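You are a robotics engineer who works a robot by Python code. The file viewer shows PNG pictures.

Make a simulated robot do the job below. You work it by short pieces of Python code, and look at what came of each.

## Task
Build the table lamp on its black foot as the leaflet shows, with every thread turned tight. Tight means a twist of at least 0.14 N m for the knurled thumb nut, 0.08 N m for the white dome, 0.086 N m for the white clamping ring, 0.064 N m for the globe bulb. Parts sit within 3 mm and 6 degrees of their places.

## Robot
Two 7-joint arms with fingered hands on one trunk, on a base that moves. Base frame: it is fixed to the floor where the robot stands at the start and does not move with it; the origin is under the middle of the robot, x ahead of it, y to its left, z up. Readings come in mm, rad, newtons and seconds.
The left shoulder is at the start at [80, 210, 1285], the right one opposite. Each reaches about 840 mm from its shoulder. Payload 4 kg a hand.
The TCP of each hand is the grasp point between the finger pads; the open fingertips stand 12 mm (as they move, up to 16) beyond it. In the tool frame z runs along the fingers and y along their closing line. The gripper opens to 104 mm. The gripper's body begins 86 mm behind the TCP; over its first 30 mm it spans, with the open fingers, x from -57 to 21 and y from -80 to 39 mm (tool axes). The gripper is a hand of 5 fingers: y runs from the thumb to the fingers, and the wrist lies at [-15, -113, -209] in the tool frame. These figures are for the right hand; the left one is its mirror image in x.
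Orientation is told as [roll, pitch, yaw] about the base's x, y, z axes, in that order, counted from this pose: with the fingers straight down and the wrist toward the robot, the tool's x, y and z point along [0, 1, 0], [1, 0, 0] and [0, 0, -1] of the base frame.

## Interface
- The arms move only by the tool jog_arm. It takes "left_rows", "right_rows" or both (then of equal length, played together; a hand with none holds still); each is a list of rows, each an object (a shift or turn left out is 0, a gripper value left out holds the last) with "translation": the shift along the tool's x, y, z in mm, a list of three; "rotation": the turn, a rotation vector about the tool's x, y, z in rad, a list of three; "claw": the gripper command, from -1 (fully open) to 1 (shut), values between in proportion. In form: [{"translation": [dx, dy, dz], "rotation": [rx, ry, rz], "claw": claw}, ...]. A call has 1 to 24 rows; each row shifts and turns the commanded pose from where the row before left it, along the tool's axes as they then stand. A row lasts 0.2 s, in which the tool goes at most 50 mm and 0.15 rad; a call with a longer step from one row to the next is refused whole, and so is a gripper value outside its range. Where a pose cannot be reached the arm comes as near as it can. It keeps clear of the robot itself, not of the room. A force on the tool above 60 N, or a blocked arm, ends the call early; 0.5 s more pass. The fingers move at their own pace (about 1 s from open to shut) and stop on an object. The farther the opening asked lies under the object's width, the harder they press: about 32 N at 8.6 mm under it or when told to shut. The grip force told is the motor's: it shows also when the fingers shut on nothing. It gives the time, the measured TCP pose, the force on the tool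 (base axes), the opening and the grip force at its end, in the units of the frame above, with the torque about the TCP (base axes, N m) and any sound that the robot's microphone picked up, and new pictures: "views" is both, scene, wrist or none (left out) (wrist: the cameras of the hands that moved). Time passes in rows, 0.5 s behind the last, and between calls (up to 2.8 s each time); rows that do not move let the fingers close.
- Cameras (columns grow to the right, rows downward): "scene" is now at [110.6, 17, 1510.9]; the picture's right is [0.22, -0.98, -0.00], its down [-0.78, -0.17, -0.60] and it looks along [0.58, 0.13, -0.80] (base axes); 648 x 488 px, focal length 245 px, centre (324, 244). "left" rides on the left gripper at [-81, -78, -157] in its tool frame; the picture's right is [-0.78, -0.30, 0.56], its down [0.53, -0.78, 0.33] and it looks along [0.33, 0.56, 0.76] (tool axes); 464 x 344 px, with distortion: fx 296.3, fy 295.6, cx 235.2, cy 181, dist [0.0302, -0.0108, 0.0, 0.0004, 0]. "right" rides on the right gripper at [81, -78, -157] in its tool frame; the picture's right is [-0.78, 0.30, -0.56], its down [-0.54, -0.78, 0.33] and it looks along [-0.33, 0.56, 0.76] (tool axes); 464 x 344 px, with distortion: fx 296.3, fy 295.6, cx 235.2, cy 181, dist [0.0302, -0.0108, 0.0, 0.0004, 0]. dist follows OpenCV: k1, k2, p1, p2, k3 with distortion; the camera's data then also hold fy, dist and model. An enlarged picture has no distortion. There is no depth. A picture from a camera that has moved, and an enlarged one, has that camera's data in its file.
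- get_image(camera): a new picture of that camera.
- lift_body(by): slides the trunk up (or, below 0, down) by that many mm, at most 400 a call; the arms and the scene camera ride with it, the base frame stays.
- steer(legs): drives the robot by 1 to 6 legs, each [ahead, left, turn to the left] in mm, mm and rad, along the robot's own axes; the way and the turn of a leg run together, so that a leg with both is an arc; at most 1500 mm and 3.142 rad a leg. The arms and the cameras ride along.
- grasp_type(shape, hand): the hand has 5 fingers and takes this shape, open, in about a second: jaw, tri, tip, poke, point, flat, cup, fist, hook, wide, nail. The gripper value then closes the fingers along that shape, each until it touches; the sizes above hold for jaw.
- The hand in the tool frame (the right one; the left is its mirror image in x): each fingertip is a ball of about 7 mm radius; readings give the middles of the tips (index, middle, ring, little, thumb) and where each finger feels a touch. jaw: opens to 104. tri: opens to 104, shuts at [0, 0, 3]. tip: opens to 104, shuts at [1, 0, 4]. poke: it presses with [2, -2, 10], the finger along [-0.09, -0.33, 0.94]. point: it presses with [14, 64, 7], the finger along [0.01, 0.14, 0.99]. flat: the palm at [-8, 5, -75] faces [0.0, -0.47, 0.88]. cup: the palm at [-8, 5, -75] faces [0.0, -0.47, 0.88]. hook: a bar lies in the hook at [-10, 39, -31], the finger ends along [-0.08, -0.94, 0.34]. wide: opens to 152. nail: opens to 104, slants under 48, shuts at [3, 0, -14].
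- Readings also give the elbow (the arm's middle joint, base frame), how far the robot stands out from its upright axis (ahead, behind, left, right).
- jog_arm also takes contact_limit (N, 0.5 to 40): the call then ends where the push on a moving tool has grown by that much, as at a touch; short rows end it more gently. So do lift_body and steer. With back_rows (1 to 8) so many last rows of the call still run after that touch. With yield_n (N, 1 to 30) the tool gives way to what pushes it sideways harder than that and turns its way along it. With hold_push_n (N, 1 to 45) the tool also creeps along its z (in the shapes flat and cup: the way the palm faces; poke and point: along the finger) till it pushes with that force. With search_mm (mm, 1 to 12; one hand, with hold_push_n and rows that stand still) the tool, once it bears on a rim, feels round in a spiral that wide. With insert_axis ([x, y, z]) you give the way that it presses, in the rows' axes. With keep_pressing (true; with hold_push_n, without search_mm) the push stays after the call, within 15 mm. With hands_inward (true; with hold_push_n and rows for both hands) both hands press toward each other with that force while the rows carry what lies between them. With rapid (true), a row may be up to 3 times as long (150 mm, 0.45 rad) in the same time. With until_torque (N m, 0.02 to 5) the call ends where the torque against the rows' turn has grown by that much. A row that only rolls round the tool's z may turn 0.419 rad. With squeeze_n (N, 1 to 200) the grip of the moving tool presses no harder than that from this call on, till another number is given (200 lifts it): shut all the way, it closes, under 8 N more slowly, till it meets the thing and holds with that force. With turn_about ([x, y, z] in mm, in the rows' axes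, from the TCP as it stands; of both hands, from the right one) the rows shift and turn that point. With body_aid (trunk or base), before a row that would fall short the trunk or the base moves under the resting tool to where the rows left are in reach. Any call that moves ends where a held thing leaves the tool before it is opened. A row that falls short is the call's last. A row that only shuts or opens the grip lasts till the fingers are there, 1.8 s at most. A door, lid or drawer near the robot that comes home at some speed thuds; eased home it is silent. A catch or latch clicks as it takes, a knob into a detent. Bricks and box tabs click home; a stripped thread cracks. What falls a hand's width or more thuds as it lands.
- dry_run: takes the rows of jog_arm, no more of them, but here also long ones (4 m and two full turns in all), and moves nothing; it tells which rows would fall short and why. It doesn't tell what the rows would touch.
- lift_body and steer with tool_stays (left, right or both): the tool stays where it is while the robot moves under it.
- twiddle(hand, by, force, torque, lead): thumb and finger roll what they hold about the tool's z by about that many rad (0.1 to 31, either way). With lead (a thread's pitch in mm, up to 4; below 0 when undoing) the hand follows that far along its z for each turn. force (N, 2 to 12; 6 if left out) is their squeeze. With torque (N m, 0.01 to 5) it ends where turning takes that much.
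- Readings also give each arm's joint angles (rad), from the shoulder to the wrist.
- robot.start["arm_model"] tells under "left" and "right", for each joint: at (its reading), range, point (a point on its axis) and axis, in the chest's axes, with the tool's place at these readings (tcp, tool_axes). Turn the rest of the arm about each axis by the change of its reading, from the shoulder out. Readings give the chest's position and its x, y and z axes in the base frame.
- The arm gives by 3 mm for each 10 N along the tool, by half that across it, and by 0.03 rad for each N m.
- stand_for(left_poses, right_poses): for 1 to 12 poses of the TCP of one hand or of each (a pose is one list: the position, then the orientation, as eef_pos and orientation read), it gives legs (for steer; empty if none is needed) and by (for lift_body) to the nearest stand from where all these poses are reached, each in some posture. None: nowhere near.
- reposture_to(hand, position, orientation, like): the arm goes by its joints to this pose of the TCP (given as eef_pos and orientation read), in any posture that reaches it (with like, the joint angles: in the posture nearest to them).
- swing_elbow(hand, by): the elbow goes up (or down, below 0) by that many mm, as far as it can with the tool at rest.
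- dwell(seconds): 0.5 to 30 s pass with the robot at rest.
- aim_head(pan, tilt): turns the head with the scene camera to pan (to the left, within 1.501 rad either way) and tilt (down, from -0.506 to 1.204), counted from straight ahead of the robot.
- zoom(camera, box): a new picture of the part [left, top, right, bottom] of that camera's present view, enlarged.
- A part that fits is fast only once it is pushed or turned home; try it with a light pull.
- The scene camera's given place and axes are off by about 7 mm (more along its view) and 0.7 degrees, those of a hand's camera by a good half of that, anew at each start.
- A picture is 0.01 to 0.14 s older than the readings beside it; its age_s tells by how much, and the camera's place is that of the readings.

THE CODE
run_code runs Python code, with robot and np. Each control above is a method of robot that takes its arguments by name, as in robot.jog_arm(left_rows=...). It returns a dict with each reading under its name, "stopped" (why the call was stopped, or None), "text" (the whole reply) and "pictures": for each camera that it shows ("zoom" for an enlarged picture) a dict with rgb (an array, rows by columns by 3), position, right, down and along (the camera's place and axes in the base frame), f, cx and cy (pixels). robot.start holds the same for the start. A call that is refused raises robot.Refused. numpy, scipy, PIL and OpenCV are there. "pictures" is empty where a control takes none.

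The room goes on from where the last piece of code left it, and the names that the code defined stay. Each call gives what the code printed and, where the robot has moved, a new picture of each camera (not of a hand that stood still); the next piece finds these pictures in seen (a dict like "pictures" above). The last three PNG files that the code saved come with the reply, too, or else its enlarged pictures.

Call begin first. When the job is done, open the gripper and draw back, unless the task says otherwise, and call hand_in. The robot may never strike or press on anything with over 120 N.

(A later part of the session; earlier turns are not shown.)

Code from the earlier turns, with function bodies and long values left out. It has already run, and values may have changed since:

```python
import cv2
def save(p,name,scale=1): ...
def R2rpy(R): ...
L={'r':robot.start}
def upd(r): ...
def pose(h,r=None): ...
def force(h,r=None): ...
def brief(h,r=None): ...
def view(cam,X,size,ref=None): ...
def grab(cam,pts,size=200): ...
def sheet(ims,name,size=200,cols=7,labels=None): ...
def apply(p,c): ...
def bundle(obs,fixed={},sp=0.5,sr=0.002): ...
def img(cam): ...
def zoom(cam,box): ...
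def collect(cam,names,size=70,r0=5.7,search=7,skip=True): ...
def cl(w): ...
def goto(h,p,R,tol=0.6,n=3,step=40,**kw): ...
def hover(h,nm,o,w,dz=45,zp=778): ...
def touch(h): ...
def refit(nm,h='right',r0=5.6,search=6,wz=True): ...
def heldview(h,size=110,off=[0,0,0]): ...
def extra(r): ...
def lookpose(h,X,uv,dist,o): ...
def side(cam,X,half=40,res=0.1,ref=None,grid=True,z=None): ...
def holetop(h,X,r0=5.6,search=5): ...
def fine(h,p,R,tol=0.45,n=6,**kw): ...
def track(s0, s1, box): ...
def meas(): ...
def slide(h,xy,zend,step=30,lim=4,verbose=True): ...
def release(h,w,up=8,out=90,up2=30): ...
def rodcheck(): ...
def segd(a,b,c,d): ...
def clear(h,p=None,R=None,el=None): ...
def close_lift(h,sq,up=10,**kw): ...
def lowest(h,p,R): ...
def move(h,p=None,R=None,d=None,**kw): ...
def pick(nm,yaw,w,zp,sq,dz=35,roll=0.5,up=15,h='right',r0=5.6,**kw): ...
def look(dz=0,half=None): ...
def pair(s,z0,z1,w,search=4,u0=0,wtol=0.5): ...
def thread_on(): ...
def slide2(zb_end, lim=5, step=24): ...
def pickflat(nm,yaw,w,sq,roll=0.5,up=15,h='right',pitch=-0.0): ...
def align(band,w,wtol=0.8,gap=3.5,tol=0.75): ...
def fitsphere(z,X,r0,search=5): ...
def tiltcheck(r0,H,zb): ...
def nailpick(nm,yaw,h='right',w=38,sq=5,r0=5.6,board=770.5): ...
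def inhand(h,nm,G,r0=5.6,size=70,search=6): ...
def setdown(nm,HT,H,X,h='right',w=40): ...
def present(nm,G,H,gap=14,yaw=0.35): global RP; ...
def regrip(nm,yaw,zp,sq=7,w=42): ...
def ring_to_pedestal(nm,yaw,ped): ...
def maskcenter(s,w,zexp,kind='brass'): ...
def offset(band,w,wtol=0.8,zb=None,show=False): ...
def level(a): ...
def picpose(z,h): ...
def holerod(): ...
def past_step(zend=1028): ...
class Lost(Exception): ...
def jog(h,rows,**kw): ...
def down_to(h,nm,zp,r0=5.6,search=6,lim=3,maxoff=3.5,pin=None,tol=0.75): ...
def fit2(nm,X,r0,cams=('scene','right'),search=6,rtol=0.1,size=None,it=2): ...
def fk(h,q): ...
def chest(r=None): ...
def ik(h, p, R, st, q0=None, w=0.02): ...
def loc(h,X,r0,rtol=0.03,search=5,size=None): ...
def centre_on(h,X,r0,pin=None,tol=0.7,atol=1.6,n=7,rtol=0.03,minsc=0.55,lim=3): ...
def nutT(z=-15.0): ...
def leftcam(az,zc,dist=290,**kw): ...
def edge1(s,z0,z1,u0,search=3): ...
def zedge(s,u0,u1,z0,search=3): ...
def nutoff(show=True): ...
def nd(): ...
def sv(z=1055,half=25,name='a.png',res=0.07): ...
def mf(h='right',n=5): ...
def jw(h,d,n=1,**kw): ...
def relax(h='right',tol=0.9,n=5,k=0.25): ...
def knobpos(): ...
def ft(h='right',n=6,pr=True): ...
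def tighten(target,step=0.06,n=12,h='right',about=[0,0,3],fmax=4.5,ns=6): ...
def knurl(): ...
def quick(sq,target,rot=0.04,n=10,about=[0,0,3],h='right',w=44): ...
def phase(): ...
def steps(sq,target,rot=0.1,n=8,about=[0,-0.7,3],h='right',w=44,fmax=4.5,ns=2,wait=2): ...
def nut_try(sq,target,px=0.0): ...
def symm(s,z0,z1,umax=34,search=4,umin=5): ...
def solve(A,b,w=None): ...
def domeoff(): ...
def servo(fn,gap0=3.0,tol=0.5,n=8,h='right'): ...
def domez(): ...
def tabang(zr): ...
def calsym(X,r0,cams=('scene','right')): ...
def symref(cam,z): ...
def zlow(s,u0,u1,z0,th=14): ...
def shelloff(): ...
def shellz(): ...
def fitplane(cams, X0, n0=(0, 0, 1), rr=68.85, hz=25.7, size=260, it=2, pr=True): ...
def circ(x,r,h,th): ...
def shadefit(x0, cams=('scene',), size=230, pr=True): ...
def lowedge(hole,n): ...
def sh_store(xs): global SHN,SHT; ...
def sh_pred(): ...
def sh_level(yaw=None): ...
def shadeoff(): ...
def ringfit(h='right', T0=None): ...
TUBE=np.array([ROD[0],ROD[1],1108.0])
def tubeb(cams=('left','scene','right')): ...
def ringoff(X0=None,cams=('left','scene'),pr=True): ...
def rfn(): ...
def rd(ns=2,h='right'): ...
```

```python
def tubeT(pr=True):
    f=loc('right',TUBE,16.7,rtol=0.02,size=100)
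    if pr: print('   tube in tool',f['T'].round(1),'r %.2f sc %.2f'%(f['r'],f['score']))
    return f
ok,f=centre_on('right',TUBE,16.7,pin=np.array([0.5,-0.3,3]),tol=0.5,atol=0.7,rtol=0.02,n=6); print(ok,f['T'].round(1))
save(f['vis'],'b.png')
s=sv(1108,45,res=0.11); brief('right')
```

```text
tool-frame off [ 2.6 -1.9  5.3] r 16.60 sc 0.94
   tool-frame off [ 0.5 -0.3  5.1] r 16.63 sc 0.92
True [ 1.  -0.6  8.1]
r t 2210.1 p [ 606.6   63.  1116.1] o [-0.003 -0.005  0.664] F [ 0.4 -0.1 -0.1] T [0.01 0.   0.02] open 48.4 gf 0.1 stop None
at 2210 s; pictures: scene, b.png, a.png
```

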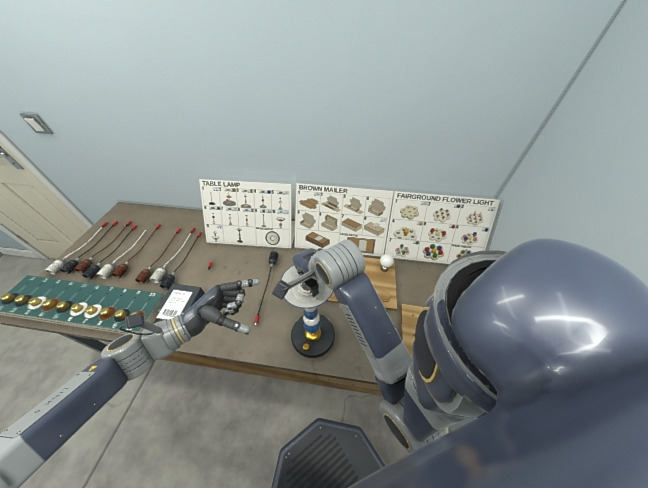

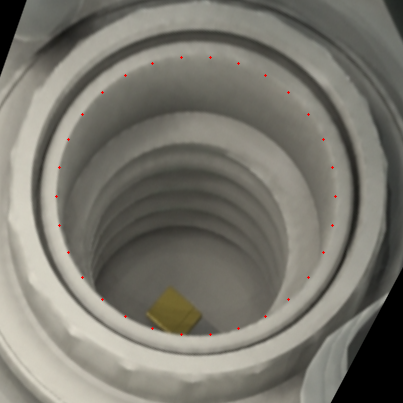

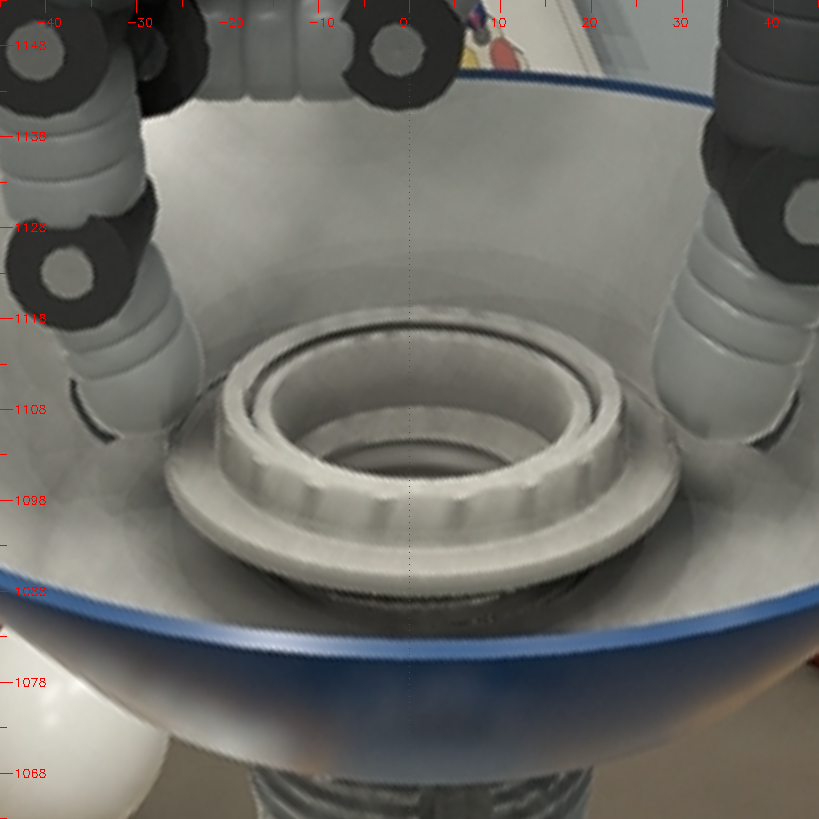

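```python
r=jw('right',[0,0,-4],n=10,contact_limit=1.8); brief('right'); touch('right'); mf('right',4)
s=sv(1108,45,res=0.11,name='b.png')
jog('right',[{'claw':1}],squeeze_n=4); jog('right',[{}]*2); brief('right'); touch('right'); mf('right',4)
s=sv(1108,45,res=0.11)
```

```text
r t 2212.7 p [ 605.2   61.9 1113.8] o [-0.001 -0.002  0.664] F [ 0.6 -0.7  0.7] T [ 0.01 -0.02  0.01] open 48.9 gf 0.1 stop None
   touch [[-0.8, 30.1, 9.7], None, None, None, None] tips [-0.6, 31.9, 4.0] [0.5, -31.8, 3.5]
   mean F [0.13 0.07 0.73] p [ 605.6   61.6 1113.4]
r t 2215.2 p [ 604.7   62.4 1113.8] o [0.    0.    0.664] F [1.2 1.9 2.5] T [ 0.04 -0.02  0.03] open 42.1 gf 4.0 stop None
   touch [[0.0, 26.1, 6.9], None, None, None, [0.0, -23.2, 6.2]] tips [0.2, 27.9, 3.8] [-0.2, -28.1, 3.7]
   mean F [0.95 1.48 2.84] p [ 604.7   62.4 1113.8]
at 2216 s; pictures: scene, right, b.png, a.png
```

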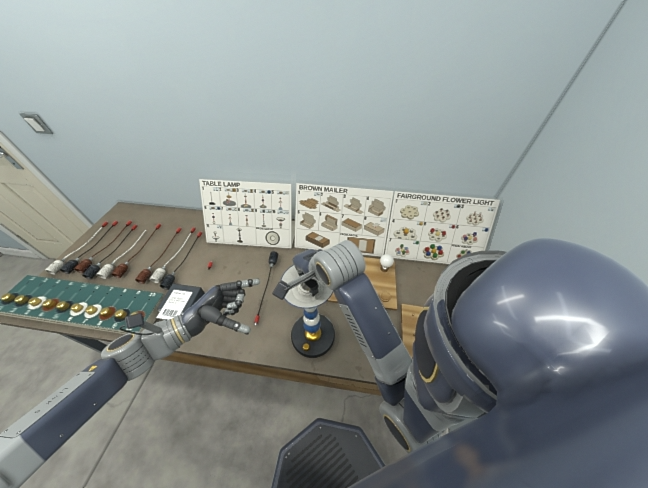

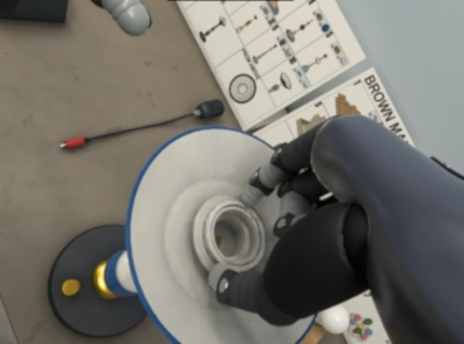

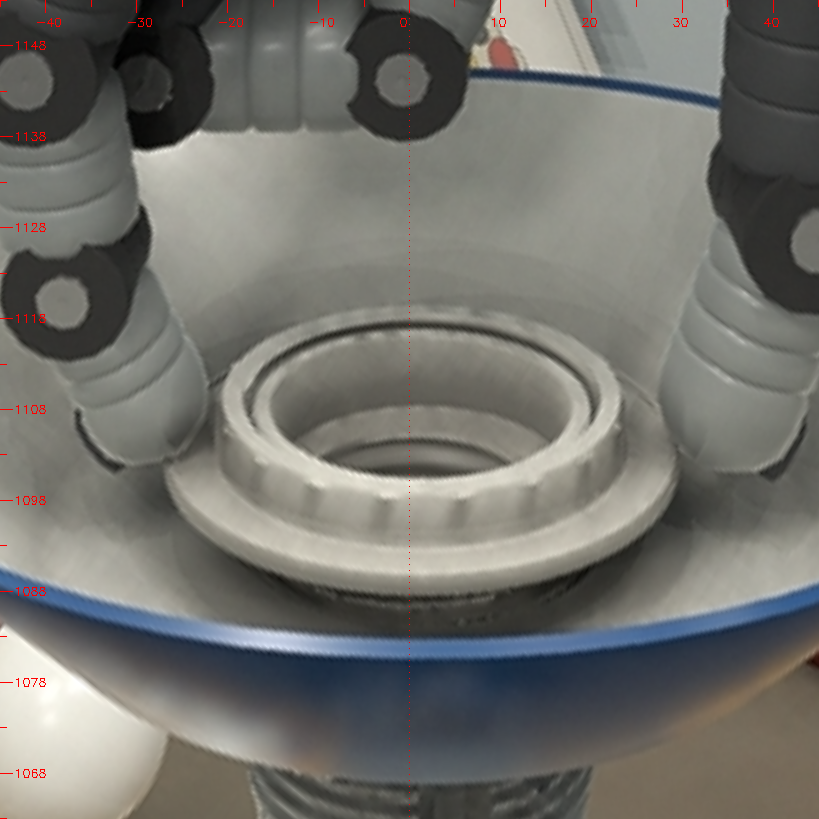

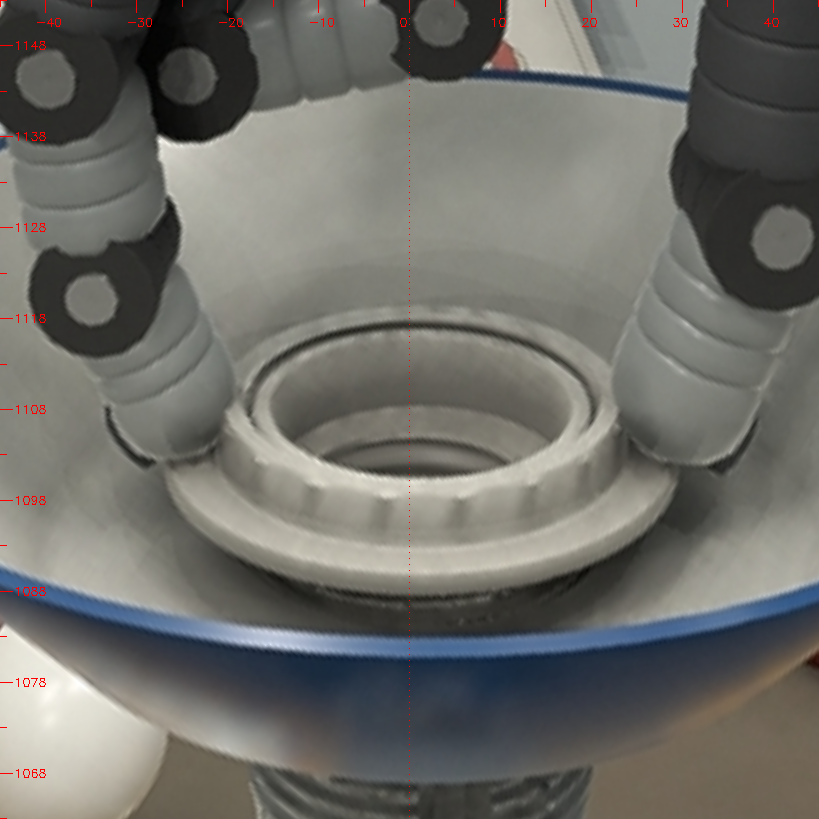

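```python
def ringz(name='a.png'):
    s=sv(1108,45,res=0.11,name=name); n,res=s['n'],s['res']; raw=cv2.GaussianBlur(s['raw'].astype(np.float32).mean(2),(0,0),1.2)
    c0=int(n+1.5/res); col=raw[:,c0-25:c0+25].mean(1); zz=1108+(n-np.arange(len(col)))*res; g=np.gradient(col)
    m=(zz<1090)&(zz>1080.5); i=np.where(m)[0][np.argmin(g[m])]
    m2=(zz<1103)&(zz>1098); j=np.where(m2)[0][np.argmax(g[m2])]
    print('   flange front low edge %.2f, tube inner front edge %.2f, diff %.2f'%(zz[i],zz[j],zz[j]-zz[i])); return s
ringz('b.png')
jog('right',[{'claw':cl(47)}]); jw('right',[0.4,0.5,1.2]); brief('right'); touch('right')
r=upd(robot.twiddle(hand='right',by=3.0,force=4,lead=2.5)); extra(r); brief('right'); touch('right')
ringz(); tubeT();
```

```text
flange front low edge 1080.72, tube inner front edge 1100.52, diff 19.80
r t 2218.2 p [ 605.6   63.1 1113.5] o [-0.001  0.002  0.665] F [ 0.2 -0.4  0.1] T [0.01 0.   0.02] open 49.5 gf 0.0 stop None
   touch None tips [0.6, 31.8, 4.6] [0.5, -31.0, 2.7]
  >> fingers rolled: 3.037
  >> strokes: 6
r t 2232.6 p [ 606.9   61.8 1114.1] o [-0.001  0.002  0.662] F [-0.5 -1.  -0.3] T [-0.04 -0.01 -0.02] open 38.2 gf 0.1 stop None
   touch [None, None, None, None, [-11.5, -26.8, 9.6]] tips [10.6, 30.3, 4.2] [-11.8, -28.9, 4.1]
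   flange front low edge 1080.61, tube inner front edge 1100.41, diff 19.80
   tube in tool [ 1.2 -0.8  2.9] r 16.41 sc 0.91
at 2233 s; pictures: scene, right, b.png, a.png
```

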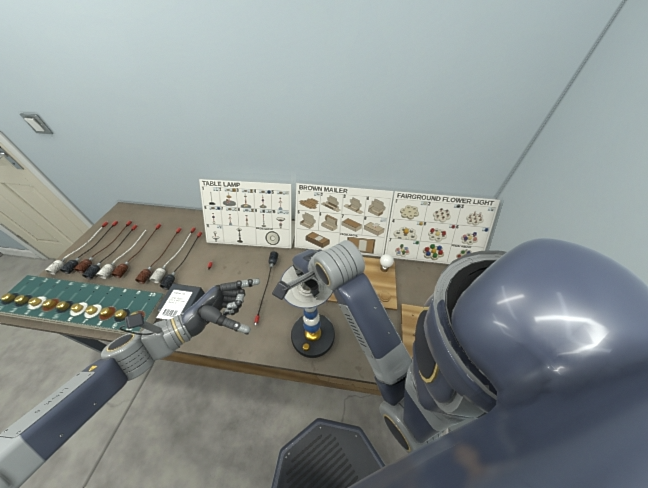

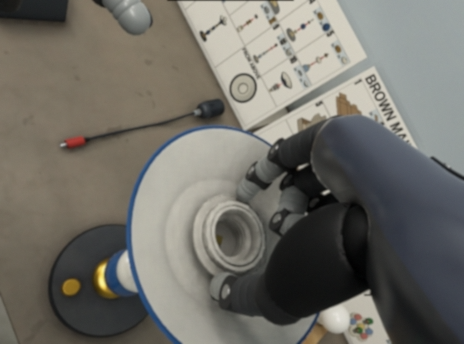

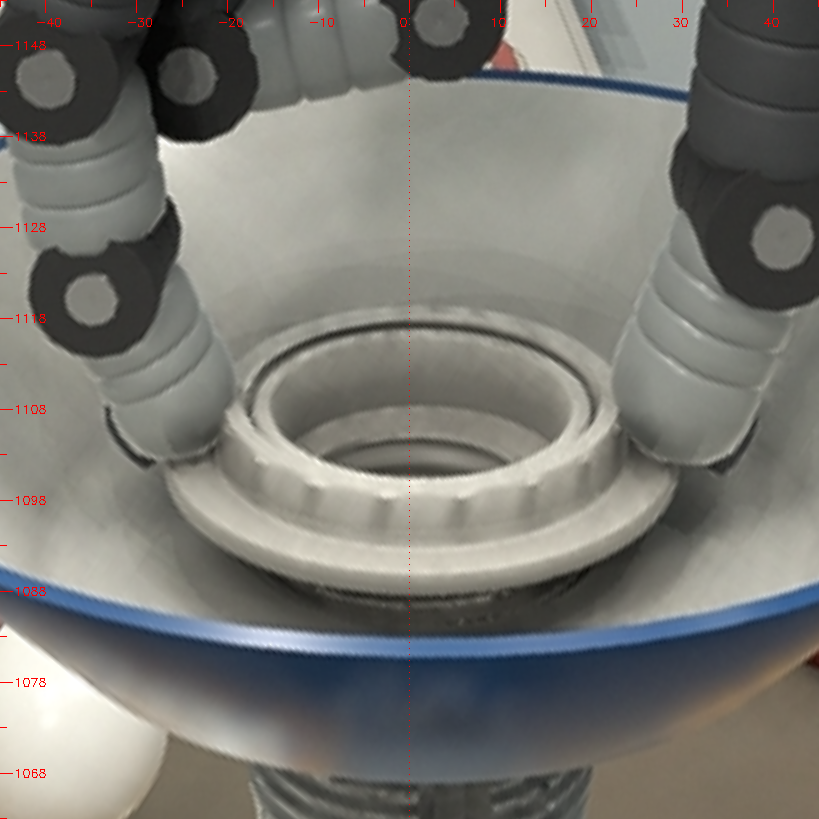

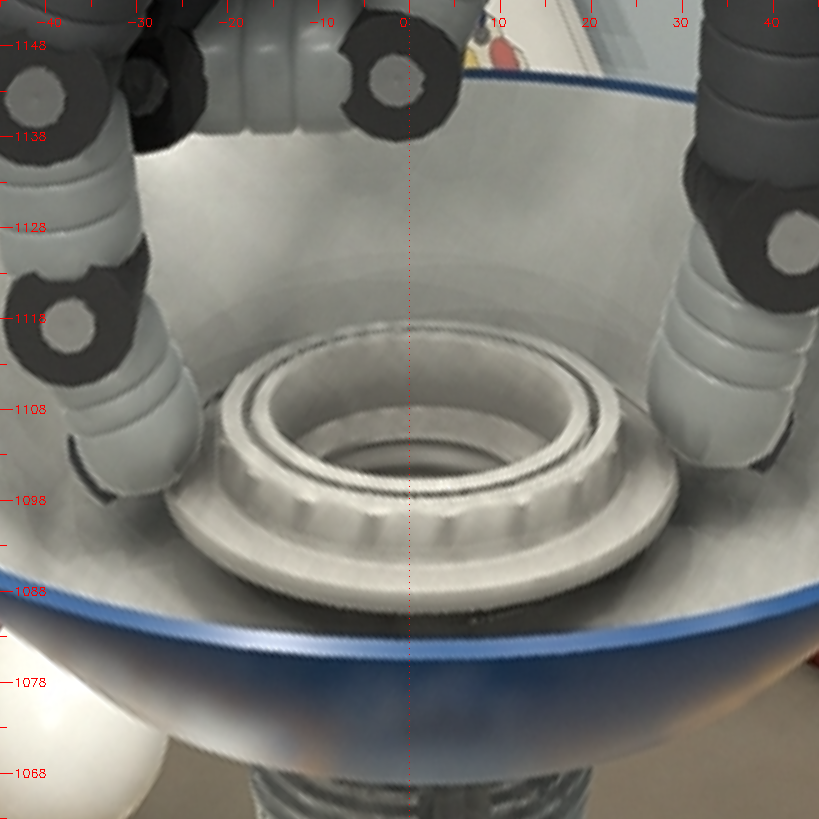

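```python
def ringz(name='a.png'):
    s=sv(1108,45,res=0.11,name=name); n,res=s['n'],s['res']; raw=cv2.GaussianBlur(s['raw'].astype(np.float32).mean(2),(0,0),1.2)
    c0=int(n+1.5/res); col=raw[:,c0-25:c0+25].mean(1); zz=1108+(n-np.arange(len(col)))*res; g=np.gradient(col)
    pk=[(round(zz[i],2),round(float(g[i]),1)) for i in range(1,len(g)-1) if 1080<zz[i]<1103 and abs(g[i])>2.2 and abs(g[i])>=abs(g[i-1]) and abs(g[i])>abs(g[i+1])]
    print('   edges',[(float(a),b) for a,b in pk]); return s
ringz('b.png')
r=upd(robot.twiddle(hand='right',by=4.0,force=4,lead=3.5)); extra(r); brief('right'); touch('right')
ringz(); tubeT();
```

```text
edges [(1101.95, -7.0), (1100.41, 23.5), (1098.98, -22.5), (1098.21, 20.3), (1096.34, -4.7), (1091.06, 5.2), (1087.87, -8.7), (1085.56, -11.1), (1082.59, 12.7), (1080.5, -12.6)]
  >> fingers rolled: 3.997
  >> strokes: 7
r t 2249.7 p [ 606.5   61.6 1110.6] o [-0.001  0.002  0.662] F [0.6 0.4 0.4] T [-0.    0.01 -0.01] open 42.9 gf 0.0 stop None
   touch None tips [10.4, 30.8, 3.7] [-10.1, -31.3, 2.8]
   edges [(1101.95, -6.5), (1100.41, 21.8), (1099.09, -16.7), (1098.43, 13.1), (1096.89, -18.7), (1096.01, 19.3), (1093.81, -6.1), (1088.53, 6.6), (1085.34, -8.7), (1084.24, -3.4), (1083.14, -11.4), (1082.48, 14.5), (1080.39, -11.9)]
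   tube in tool [ 0.3 -0.   1.9] r 16.55 sc 0.87
at 2250 s; pictures: scene, b.png, a.png
```

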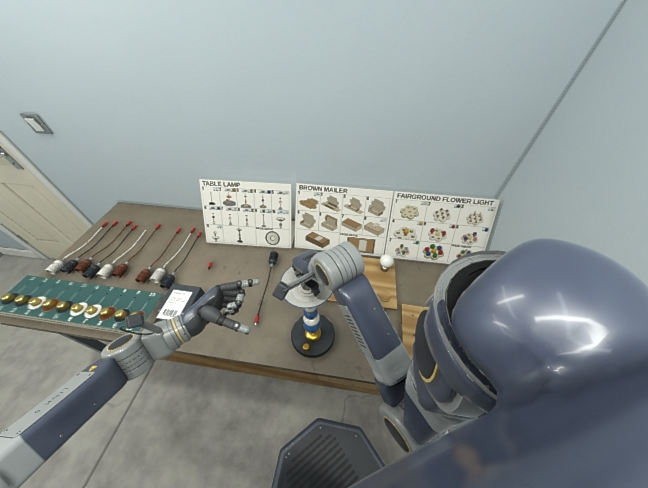

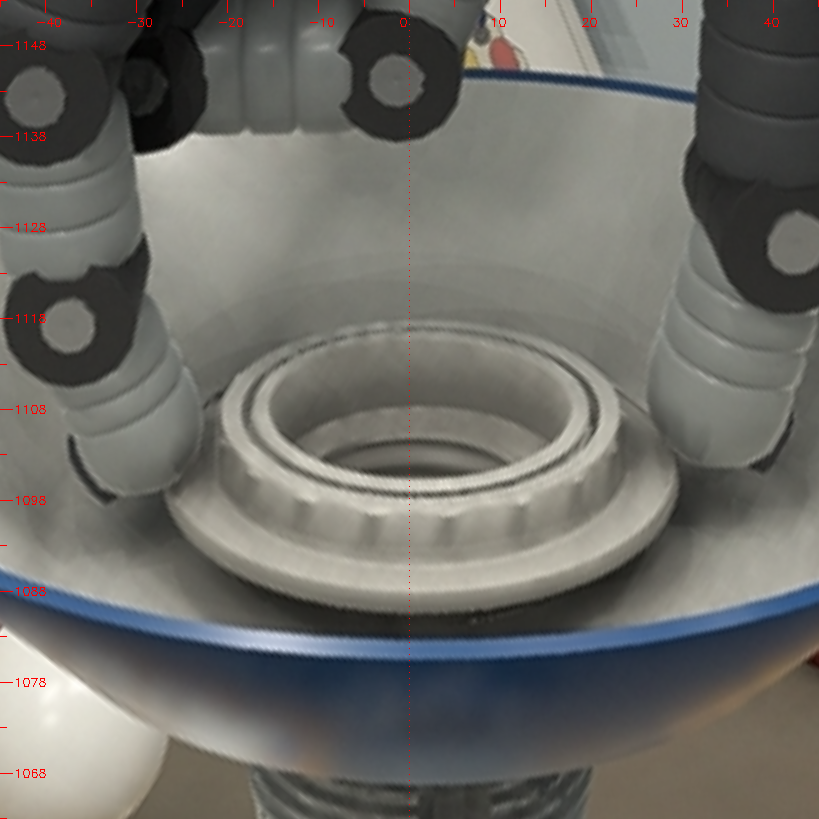

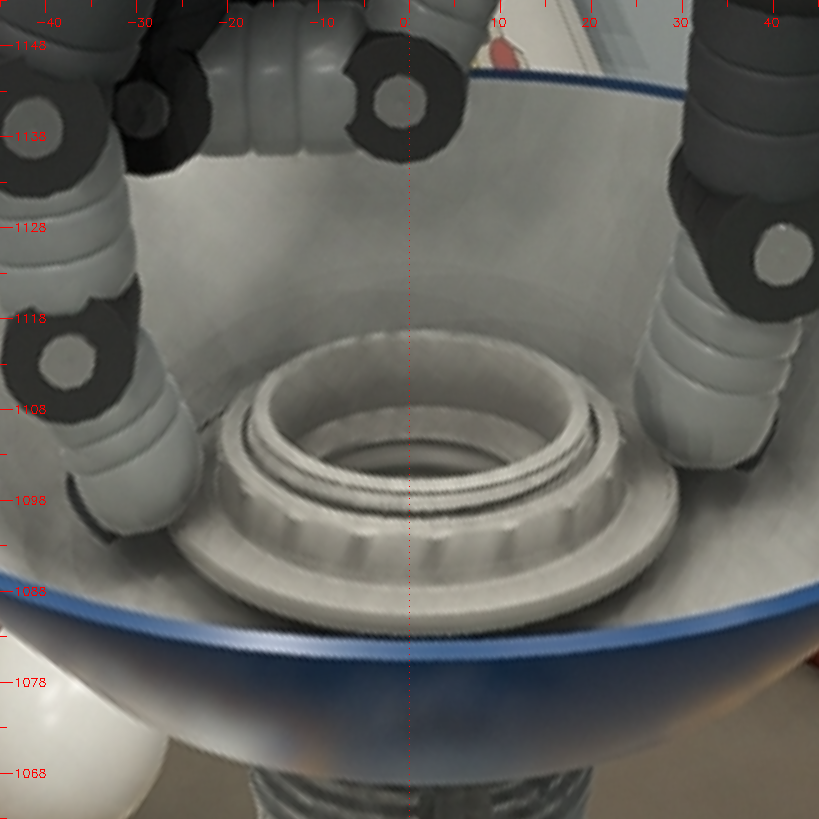

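```python
r=upd(robot.twiddle(hand='right',by=3.0,force=4,lead=3.5,torque=0.06)); extra(r); brief('right'); touch('right')
ringz(); tubeT();
```

```text
>> fingers rolled: 3.019
  >> strokes: 6
r t 2264.9 p [ 606.8   62.9 1110.2] o [0.001 0.003 0.664] F [-0.7 -0.6  0.7] T [-0.01  0.02 -0.02] open 42.2 gf 0.1 stop None
   touch [None, None, None, None, [-6.9, -27.4, 10.4]] tips [7.7, 31.9, 5.3] [-7.7, -29.8, 3.7]
   edges [(1102.06, -7.4), (1100.52, 24.0), (1099.09, -16.6), (1098.54, 12.7), (1097.0, -18.2), (1096.23, 16.1), (1094.8, -14.6), (1094.14, 20.3), (1092.93, 2.6), (1092.05, -7.2), (1086.77, 7.9), (1083.58, -8.7), (1082.59, -4.1), (1080.5, -13.3)]
   tube in tool [0.  0.1 0.8] r 16.58 sc 0.87
at 2265 s; pictures: scene, a.png
```

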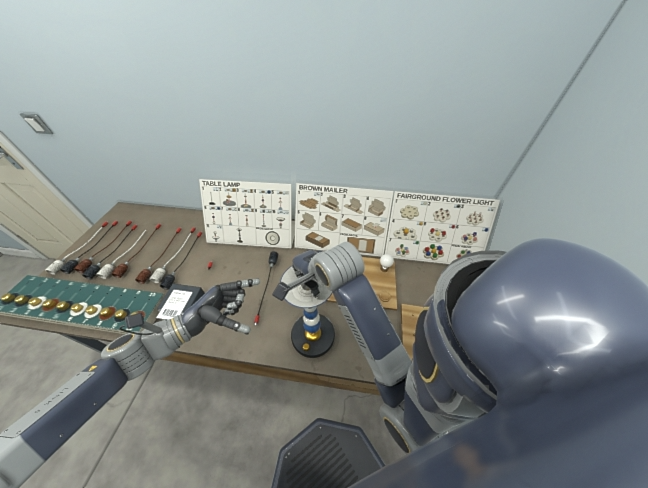

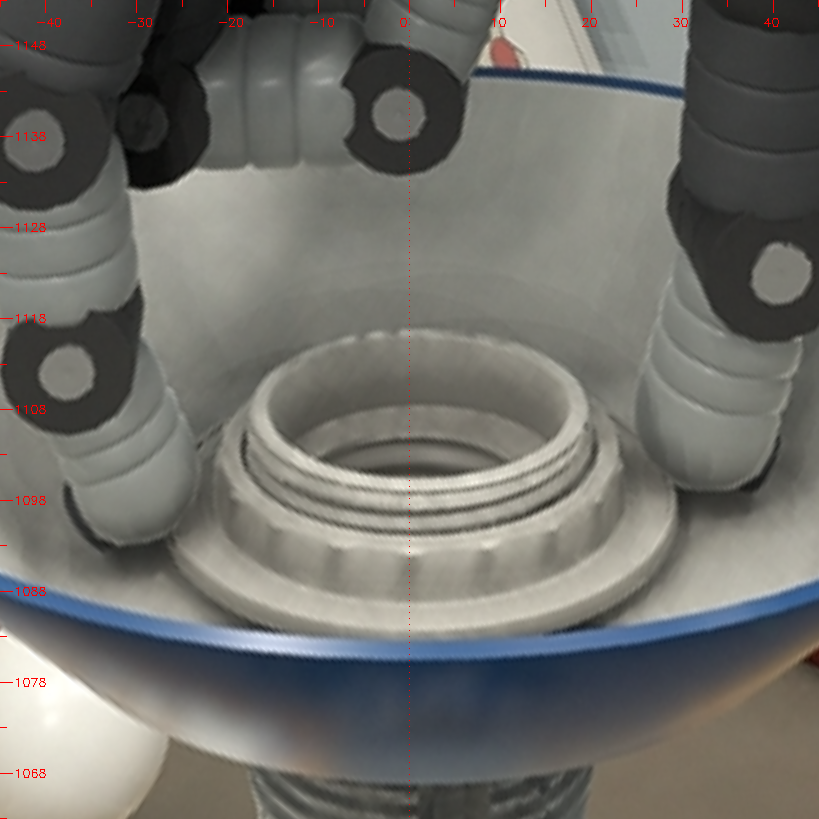

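```python
r=upd(robot.twiddle(hand='right',by=2.0,force=2.5,lead=3.0,torque=0.06)); extra(r); brief('right'); touch('right')
ringz(); tubeT();
```

```text
>> fingers rolled: 1.99
  >> strokes: 5
r t 2277.4 p [ 604.8   62.  1108.5] o [-0.002  0.002  0.663] F [-0.3 -0.3  0.1] T [-0.01 -0.03  0.01] open 42.8 gf 0.1 stop None
   touch None tips [10.7, 31.4, 4.0] [-11.6, -29.4, 2.9]
   edges [(1101.95, -6.8), (1100.41, 21.8), (1098.98, -15.2), (1098.43, 11.4), (1096.89, -17.1), (1096.12, 14.9), (1094.58, -10.9), (1093.48, 9.2), (1092.71, 5.6), (1091.72, 4.0), (1090.95, -4.1), (1085.45, 5.8), (1083.03, 2.6), (1082.26, -15.3), (1080.17, -12.8)]
   tube in tool [ 0.   0.4 -0. ] r 16.61 sc 0.83
at 2278 s; pictures: scene, a.png
```

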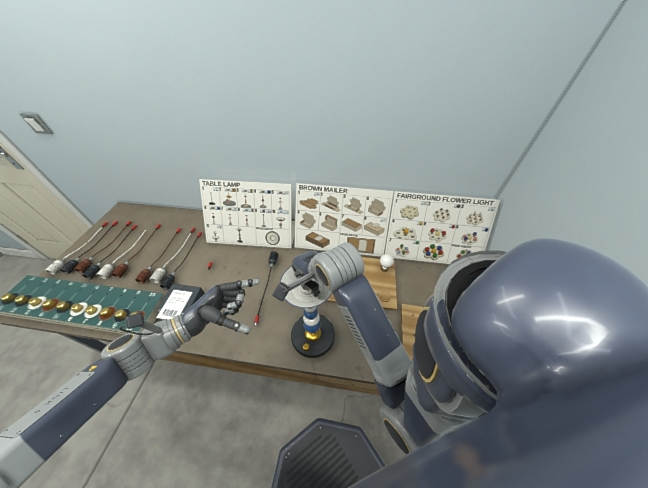

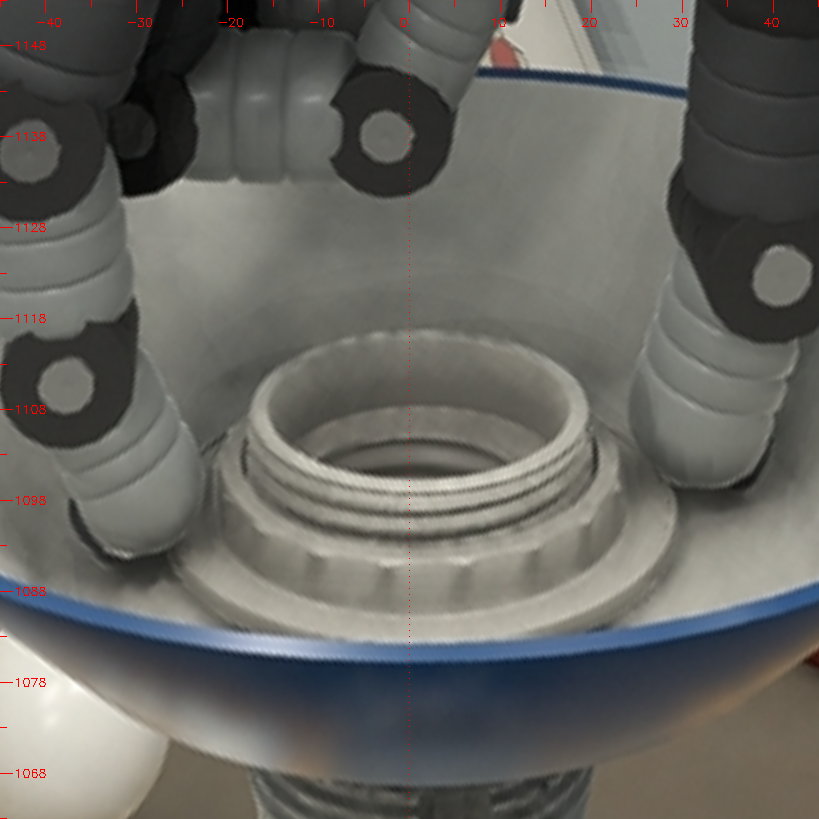

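```python
jog('right',[{'claw':cl(50)}]); brief('right'); touch('right')
jw('right',[0,0,2.5]); 
jog('right',[{'rotation':[0,0,-0.1]}]*5,turn_about=[0.5,-0.3,3],contact_limit=4); brief('right'); touch('right'); clear('right')
ok,f=centre_on('right',TUBE,16.7,pin=np.array([0.3,-0.2,3]),tol=0.5,atol=0.7,rtol=0.02,n=6); print(ok,f['T'].round(1))
r=jw('right',[0,0,-4.5],n=11,contact_limit=1.8); brief('right'); touch('right'); mf('right',4)
tubeT(); ringz();
```

```text
r t 2277.9 p [ 604.9   62.1 1108.5] o [-0.002  0.002  0.663] F [-0.3  0.1 -0.2] T [ 0.01 -0.03  0.01] open 51.0 gf 0.0 stop None
   touch None tips [-0.3, 33.0, 3.9] [0.3, -32.8, 3.8]
r t 2279.9 p [ 607.5   61.3 1111. ] o [-0.003 -0.003  1.163] F [ 0.2 -0.1 -0.5] T [0.   0.01 0.01] open 51.2 gf 0.0 stop None
   touch None tips [-0.3, 33.0, 3.9] [0.3, -32.8, 3.8]
   clr rod: forearm 169 wrist 115 cam 140 palm 49 | elbow [ 377. -181. 1131.] wrist [ 576.  -49. 1320.] q [ 0.84  0.09 -0.63  2.11  0.41 -1.62 -0.48]
   tool-frame off [ 1.  -0.3 -1.8] r 16.57 sc 0.83
   tool-frame off [ 0.5 -0.4 -1.8] r 16.58 sc 0.84
True [ 0.8 -0.6  1.2]
r t 2283.2 p [ 605.4   61.9 1107.9] o [-0.003 -0.002  1.16 ] F [ 0.3 -1.   1.5] T [-0.05  0.03  0.05] open 52.0 gf 0.1 stop stopped in row 11 (right hand): the force on the tool changed by as much as was asked; the commanded pose now lies on the row's line, as far along as the tool got
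   touch [None, None, None, None, [4.5, -38.2, 12.2]] tips [-0.3, 33.0, 3.9] [0.3, -32.8, 3.8]
   mean F [ 0.02 -0.01  1.77] p [ 605.4   62.1 1107.8]
   tube in tool [-0.8  0.4 -1. ] r 16.64 sc 0.78
   edges [(1102.06, -4.3), (1100.52, 23.8), (1099.09, -15.3), (1098.54, 9.9), (1097.0, -15.1), (1096.23, 12.3), (1094.47, -9.3), (1093.59, 8.0), (1092.93, 8.3), (1091.06, -3.5), (1085.56, 7.0), (1083.03, -13.6), (1081.05, -13.0)]
at 2284 s; pictures: scene, right, a.png
```

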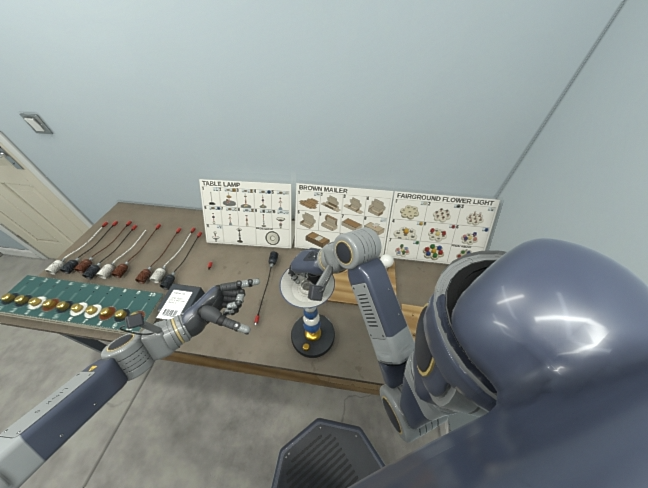

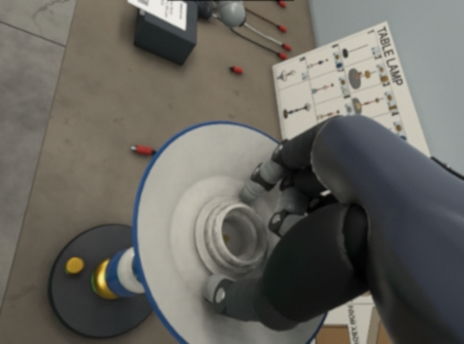

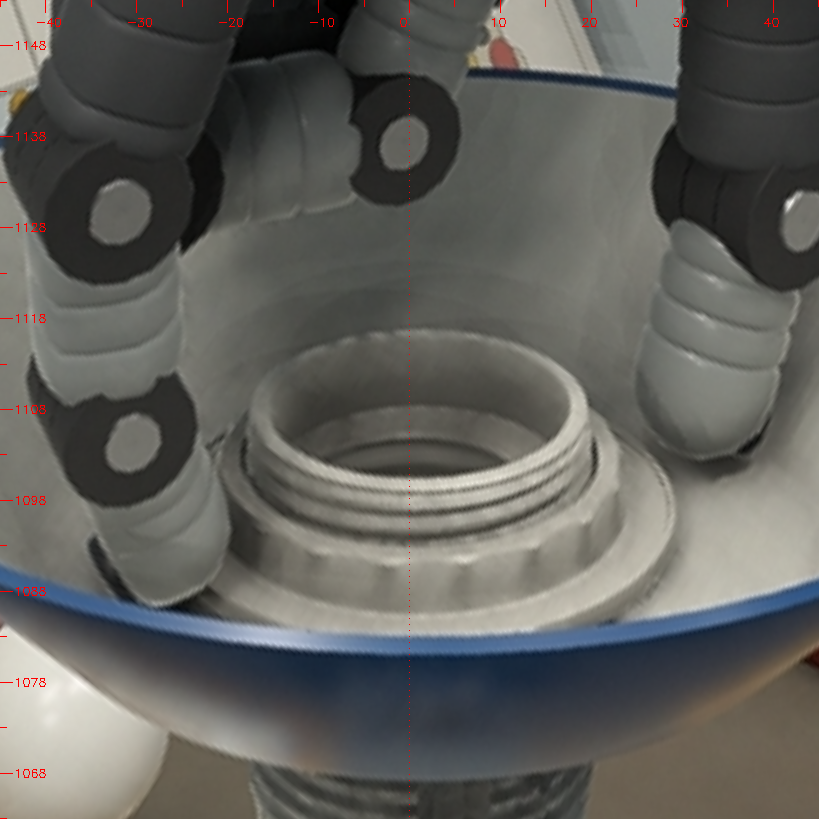

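```python
jog('right',[{'translation':[-0.7,0.2,-1.3]}]); brief('right'); touch('right'); tubeT()
jog('right',[{'claw':1}],squeeze_n=6); jog('right',[{}]*2); T,F=rd(); touch('right')
ringz('b.png')
for i in range(7):
    if np.hypot(*F[:2])>3.5 or T>0.05: break
    jog('right',[{'rotation':[0,0,0.04]}]*2,turn_about=[0.3,-0.2,3]); T,F=rd()
ringz();
```

```text
r t 2284.7 p [ 606.6   62.6 1109.2] o [-0.003 -0.002  1.16 ] F [-0.5  1.2 -0.5] T [ 0.03 -0.    0.03] open 52.4 gf 0.1 stop None
   touch None tips [-0.3, 33.0, 3.9] [0.8, -33.9, 3.5]
   tube in tool [ 0.5 -1.6 -1.1] r 16.42 sc 0.79
   yaw 1.16 z 1109.6 Tz [-0.06 -0.03  0.  ] mean -0.030 Ftool [-0.1  1.4 -2.2] gf 5.2 open 38.2 touch [[-0.6, 22.9, 6.9], [-0.5, -22.2, 5.0]]
   touch [[-0.6, 22.9, 6.9], None, None, None, [-0.5, -22.2, 5.0]] tips [0.0, 26.1, 4.2] [-0.3, -27.2, 2.7]
   edges [(1102.06, -4.8), (1100.41, 26.2), (1099.09, -16.8), (1098.43, 11.1), (1096.89, -16.2), (1096.12, 13.4), (1094.47, -10.3), (1093.48, 8.9), (1092.82, 8.0), (1091.72, 2.6), (1091.06, -4.1), (1085.45, 6.8), (1083.14, 2.5), (1082.48, -15.8), (1080.39, -13.3)]
   yaw 1.09 z 1109.8 Tz [0.   0.02 0.03] mean 0.017 Ftool [ 0.1  1.7 -3.3] gf 4.5 open 38.3 touch [[-0.5, 22.5, 7.4], [1.0, -22.2, 6.1]]
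   yaw 1.01 z 1109.8 Tz [0.01 0.06 0.04] mean 0.037 Ftool [ 0.1  1.7 -2.8] gf 4.9 open 38.1 touch [[-0.2, 23.3, 7.8], [1.4, -22.9, 6.8]]
   yaw 0.92 z 1109.7 Tz [ 0.   -0.02  0.  ] mean -0.007 Ftool [ 0.5  2.  -3.5] gf 5.6 open 38.1 touch [[-0.2, 23.5, 7.3], [2.2, -21.9, 7.5]]
   yaw 0.84 z 1111.4 Tz [0.02 0.04 0.02] mean 0.027 Ftool [-0.4  2.6 -4.2] gf 4.8 open 36.7 touch [[0.2, 23.0, 8.1], [0.9, -20.4, 7.4]]
   yaw 0.76 z 1111.4 Tz [-0.01  0.01 -0.02] mean -0.007 Ftool [-0.2  1.4 -5.6] gf 5.2 open 33.7 touch [[0.3, 22.0, 7.5], [0.4, -21.9, 8.6]]
   yaw 0.68 z 1111.6 Tz [ 0.03  0.01 -0.02] mean 0.007 Ftool [ 0.8  1.8 -5.4] gf 5.9 open 34.6 touch [[0.6, 21.3, 7.6], [0.1, -20.5, 6.2]]
   yaw 0.60 z 1111.6 Tz [0.07 0.07 0.09] mean 0.077 Ftool [ 1.5  1.8 -5.3] gf 5.8 open 34.6 touch [[1.0, 20.4, 6.7], [0.1, -19.9, 5.5]]
   edges [(1102.39, -6.5), (1101.07, 22.8), (1099.75, -12.2), (1099.09, 8.7), (1097.66, -16.5), (1096.89, 15.2), (1095.35, -12.0), (1094.25, 10.1), (1093.15, 3.2), (1092.16, 4.7), (1091.28, -5.7), (1086.0, 6.1), (1084.35, 2.3), (1083.69, -12.8), (1081.6, -12.1)]
at 2297 s; pictures: scene, right, b.png, a.png
```

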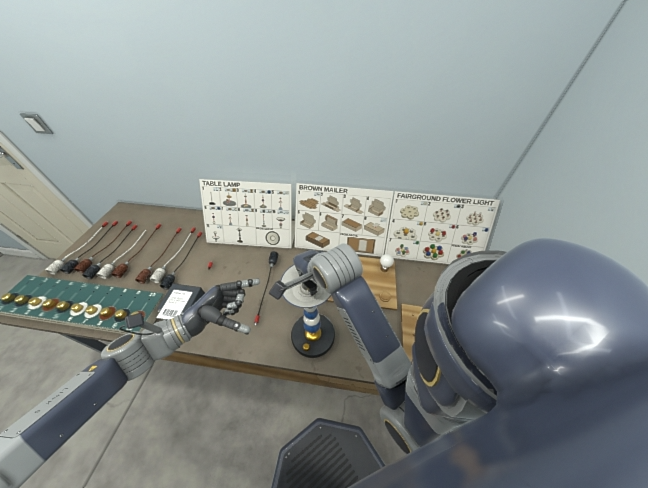

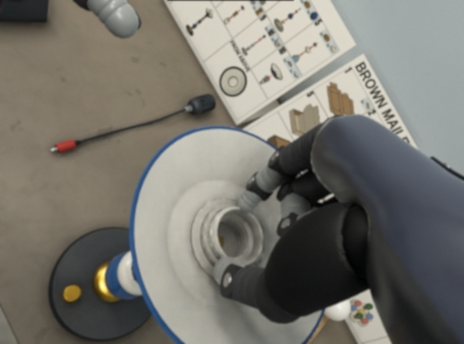

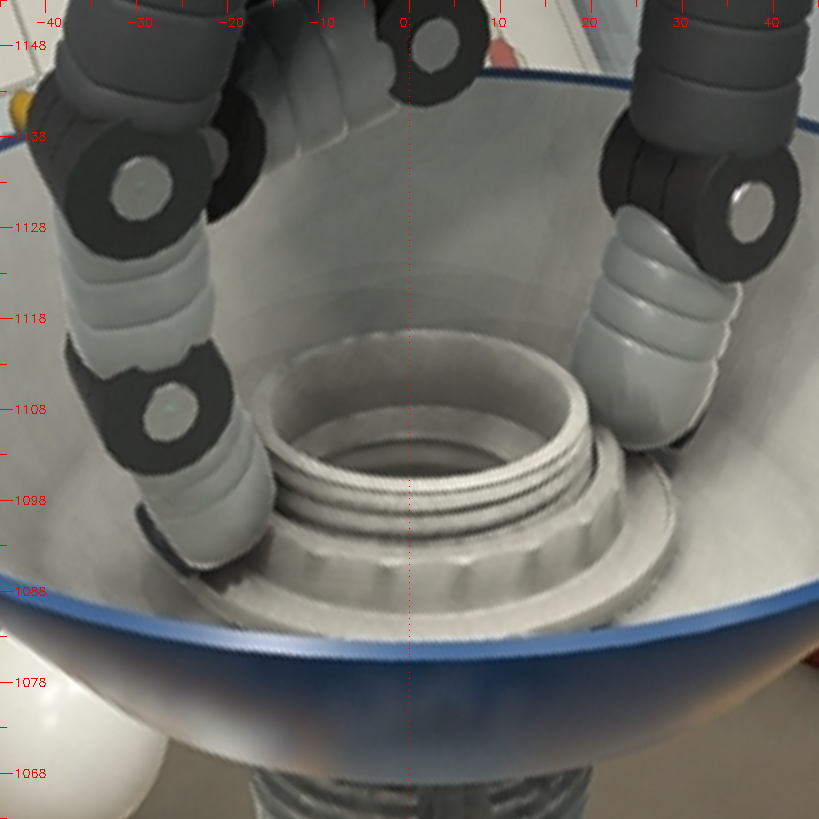

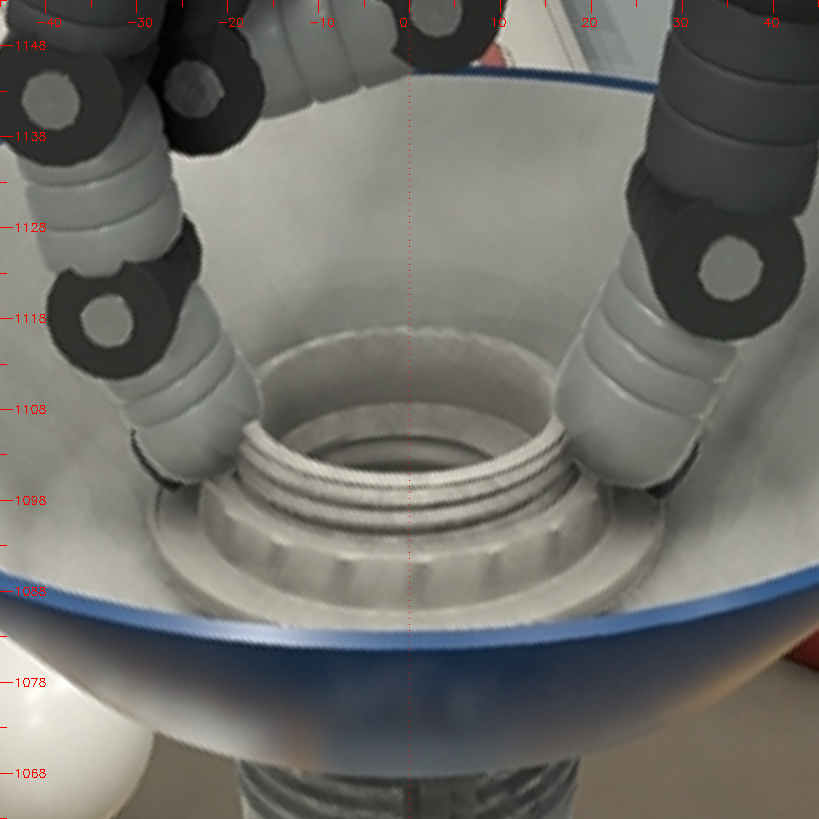

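```python
jog('right',[{'claw':cl(50)}]); brief('right'); touch('right'); mf('right',4)
ringz(); tubeT(); knobpos()
z=view('right',TUBE,110); save(z['rgb'],'b.png',1.6)
```

```text
r t 2299.1 p [ 606.3   63.2 1111.8] o [ 0.006 -0.007  0.599] F [-0.3 -0.5  0.3] T [ 0.01 -0.    0.01] open 51.5 gf 0.0 stop None
   touch None tips [0.2, 32.7, 3.6] [0.1, -34.1, 2.2]
   mean F [-0.09 -0.27 -0.15] p [ 606.4   63.4 1111.9]
   edges [(1102.39, -6.8), (1100.85, 23.3), (1099.53, -14.5), (1098.87, 10.1), (1097.44, -16.4), (1096.67, 14.7), (1095.24, -12.2), (1094.03, 10.5), (1092.93, 3.8), (1091.94, 5.6), (1090.95, -6.5), (1085.78, 6.5), (1083.69, 2.5), (1083.03, -14.6), (1080.94, -12.7)]
   tube in tool [ 0.5 -0.7  2. ] r 16.43 sc 0.90
   knob [552.99  74.74 800.  ] r 9.50 sc 0.98
at 2300 s; pictures: scene, right, a.png, b.png
```

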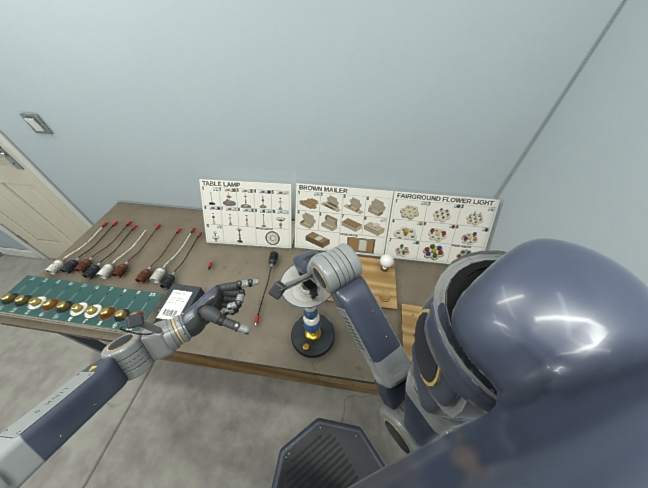

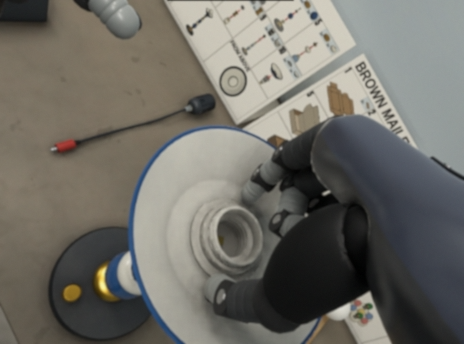

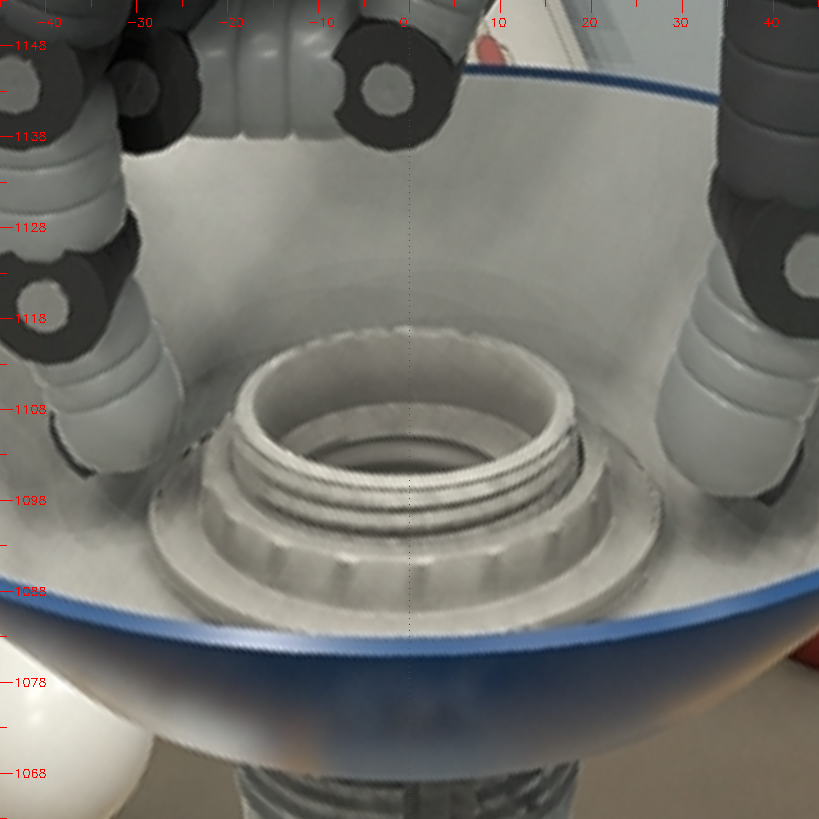

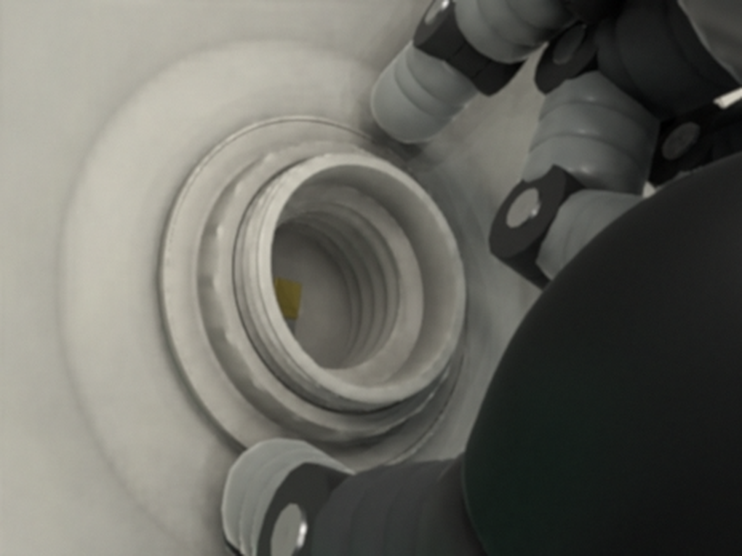

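```python
ok,f=centre_on('right',TUBE,16.7,pin=np.array([0.3,-0.2,3]),tol=0.5,atol=0.7,rtol=0.02,n=6); print(ok,f['T'].round(1))
jog('right',[{'claw':cl(46.5)}])
r=jw('right',[0,0,-6],n=15,contact_limit=1.8); brief('right'); touch('right'); mf('right',4)
tubeT(); ringz();
```

```text
tool-frame off [ 0.1 -0.5 -1. ] r 16.46 sc 0.92
True [ 0.4 -0.7  2. ]
r t 2302.7 p [ 606.    61.8 1106.8] o [-0.001 -0.002  0.602] F [ 1.  -0.7  1.6] T [-0.02  0.08 -0.02] open 48.3 gf 0.0 stop stopped in row 7 (right hand): the force on the tool changed by as much as was asked; the commanded pose now lies on the row's line, as far along as the tool got
   touch [[0.1, 30.2, 10.1], None, None, None, [4.4, -35.2, 12.0]] tips [0.3, 30.4, 3.9] [0.3, -31.8, 3.2]
   mean F [0.13 0.46 2.47] p [ 606.    61.8 1106.6]
   tube in tool [ 1.9 -0.3 -2.8] r 16.40 sc 0.86
   edges [(1102.39, -7.1), (1100.74, 24.3), (1099.42, -16.7), (1098.76, 11.4), (1097.33, -18.8), (1096.56, 17.7), (1095.13, -13.2), (1093.92, 11.1), (1092.82, 4.8), (1091.83, 5.4), (1090.95, -6.9), (1085.67, 7.5), (1083.36, 3.0), (1082.59, -16.8), (1080.61, -13.2)]
at 2304 s; pictures: scene, right, a.png
```

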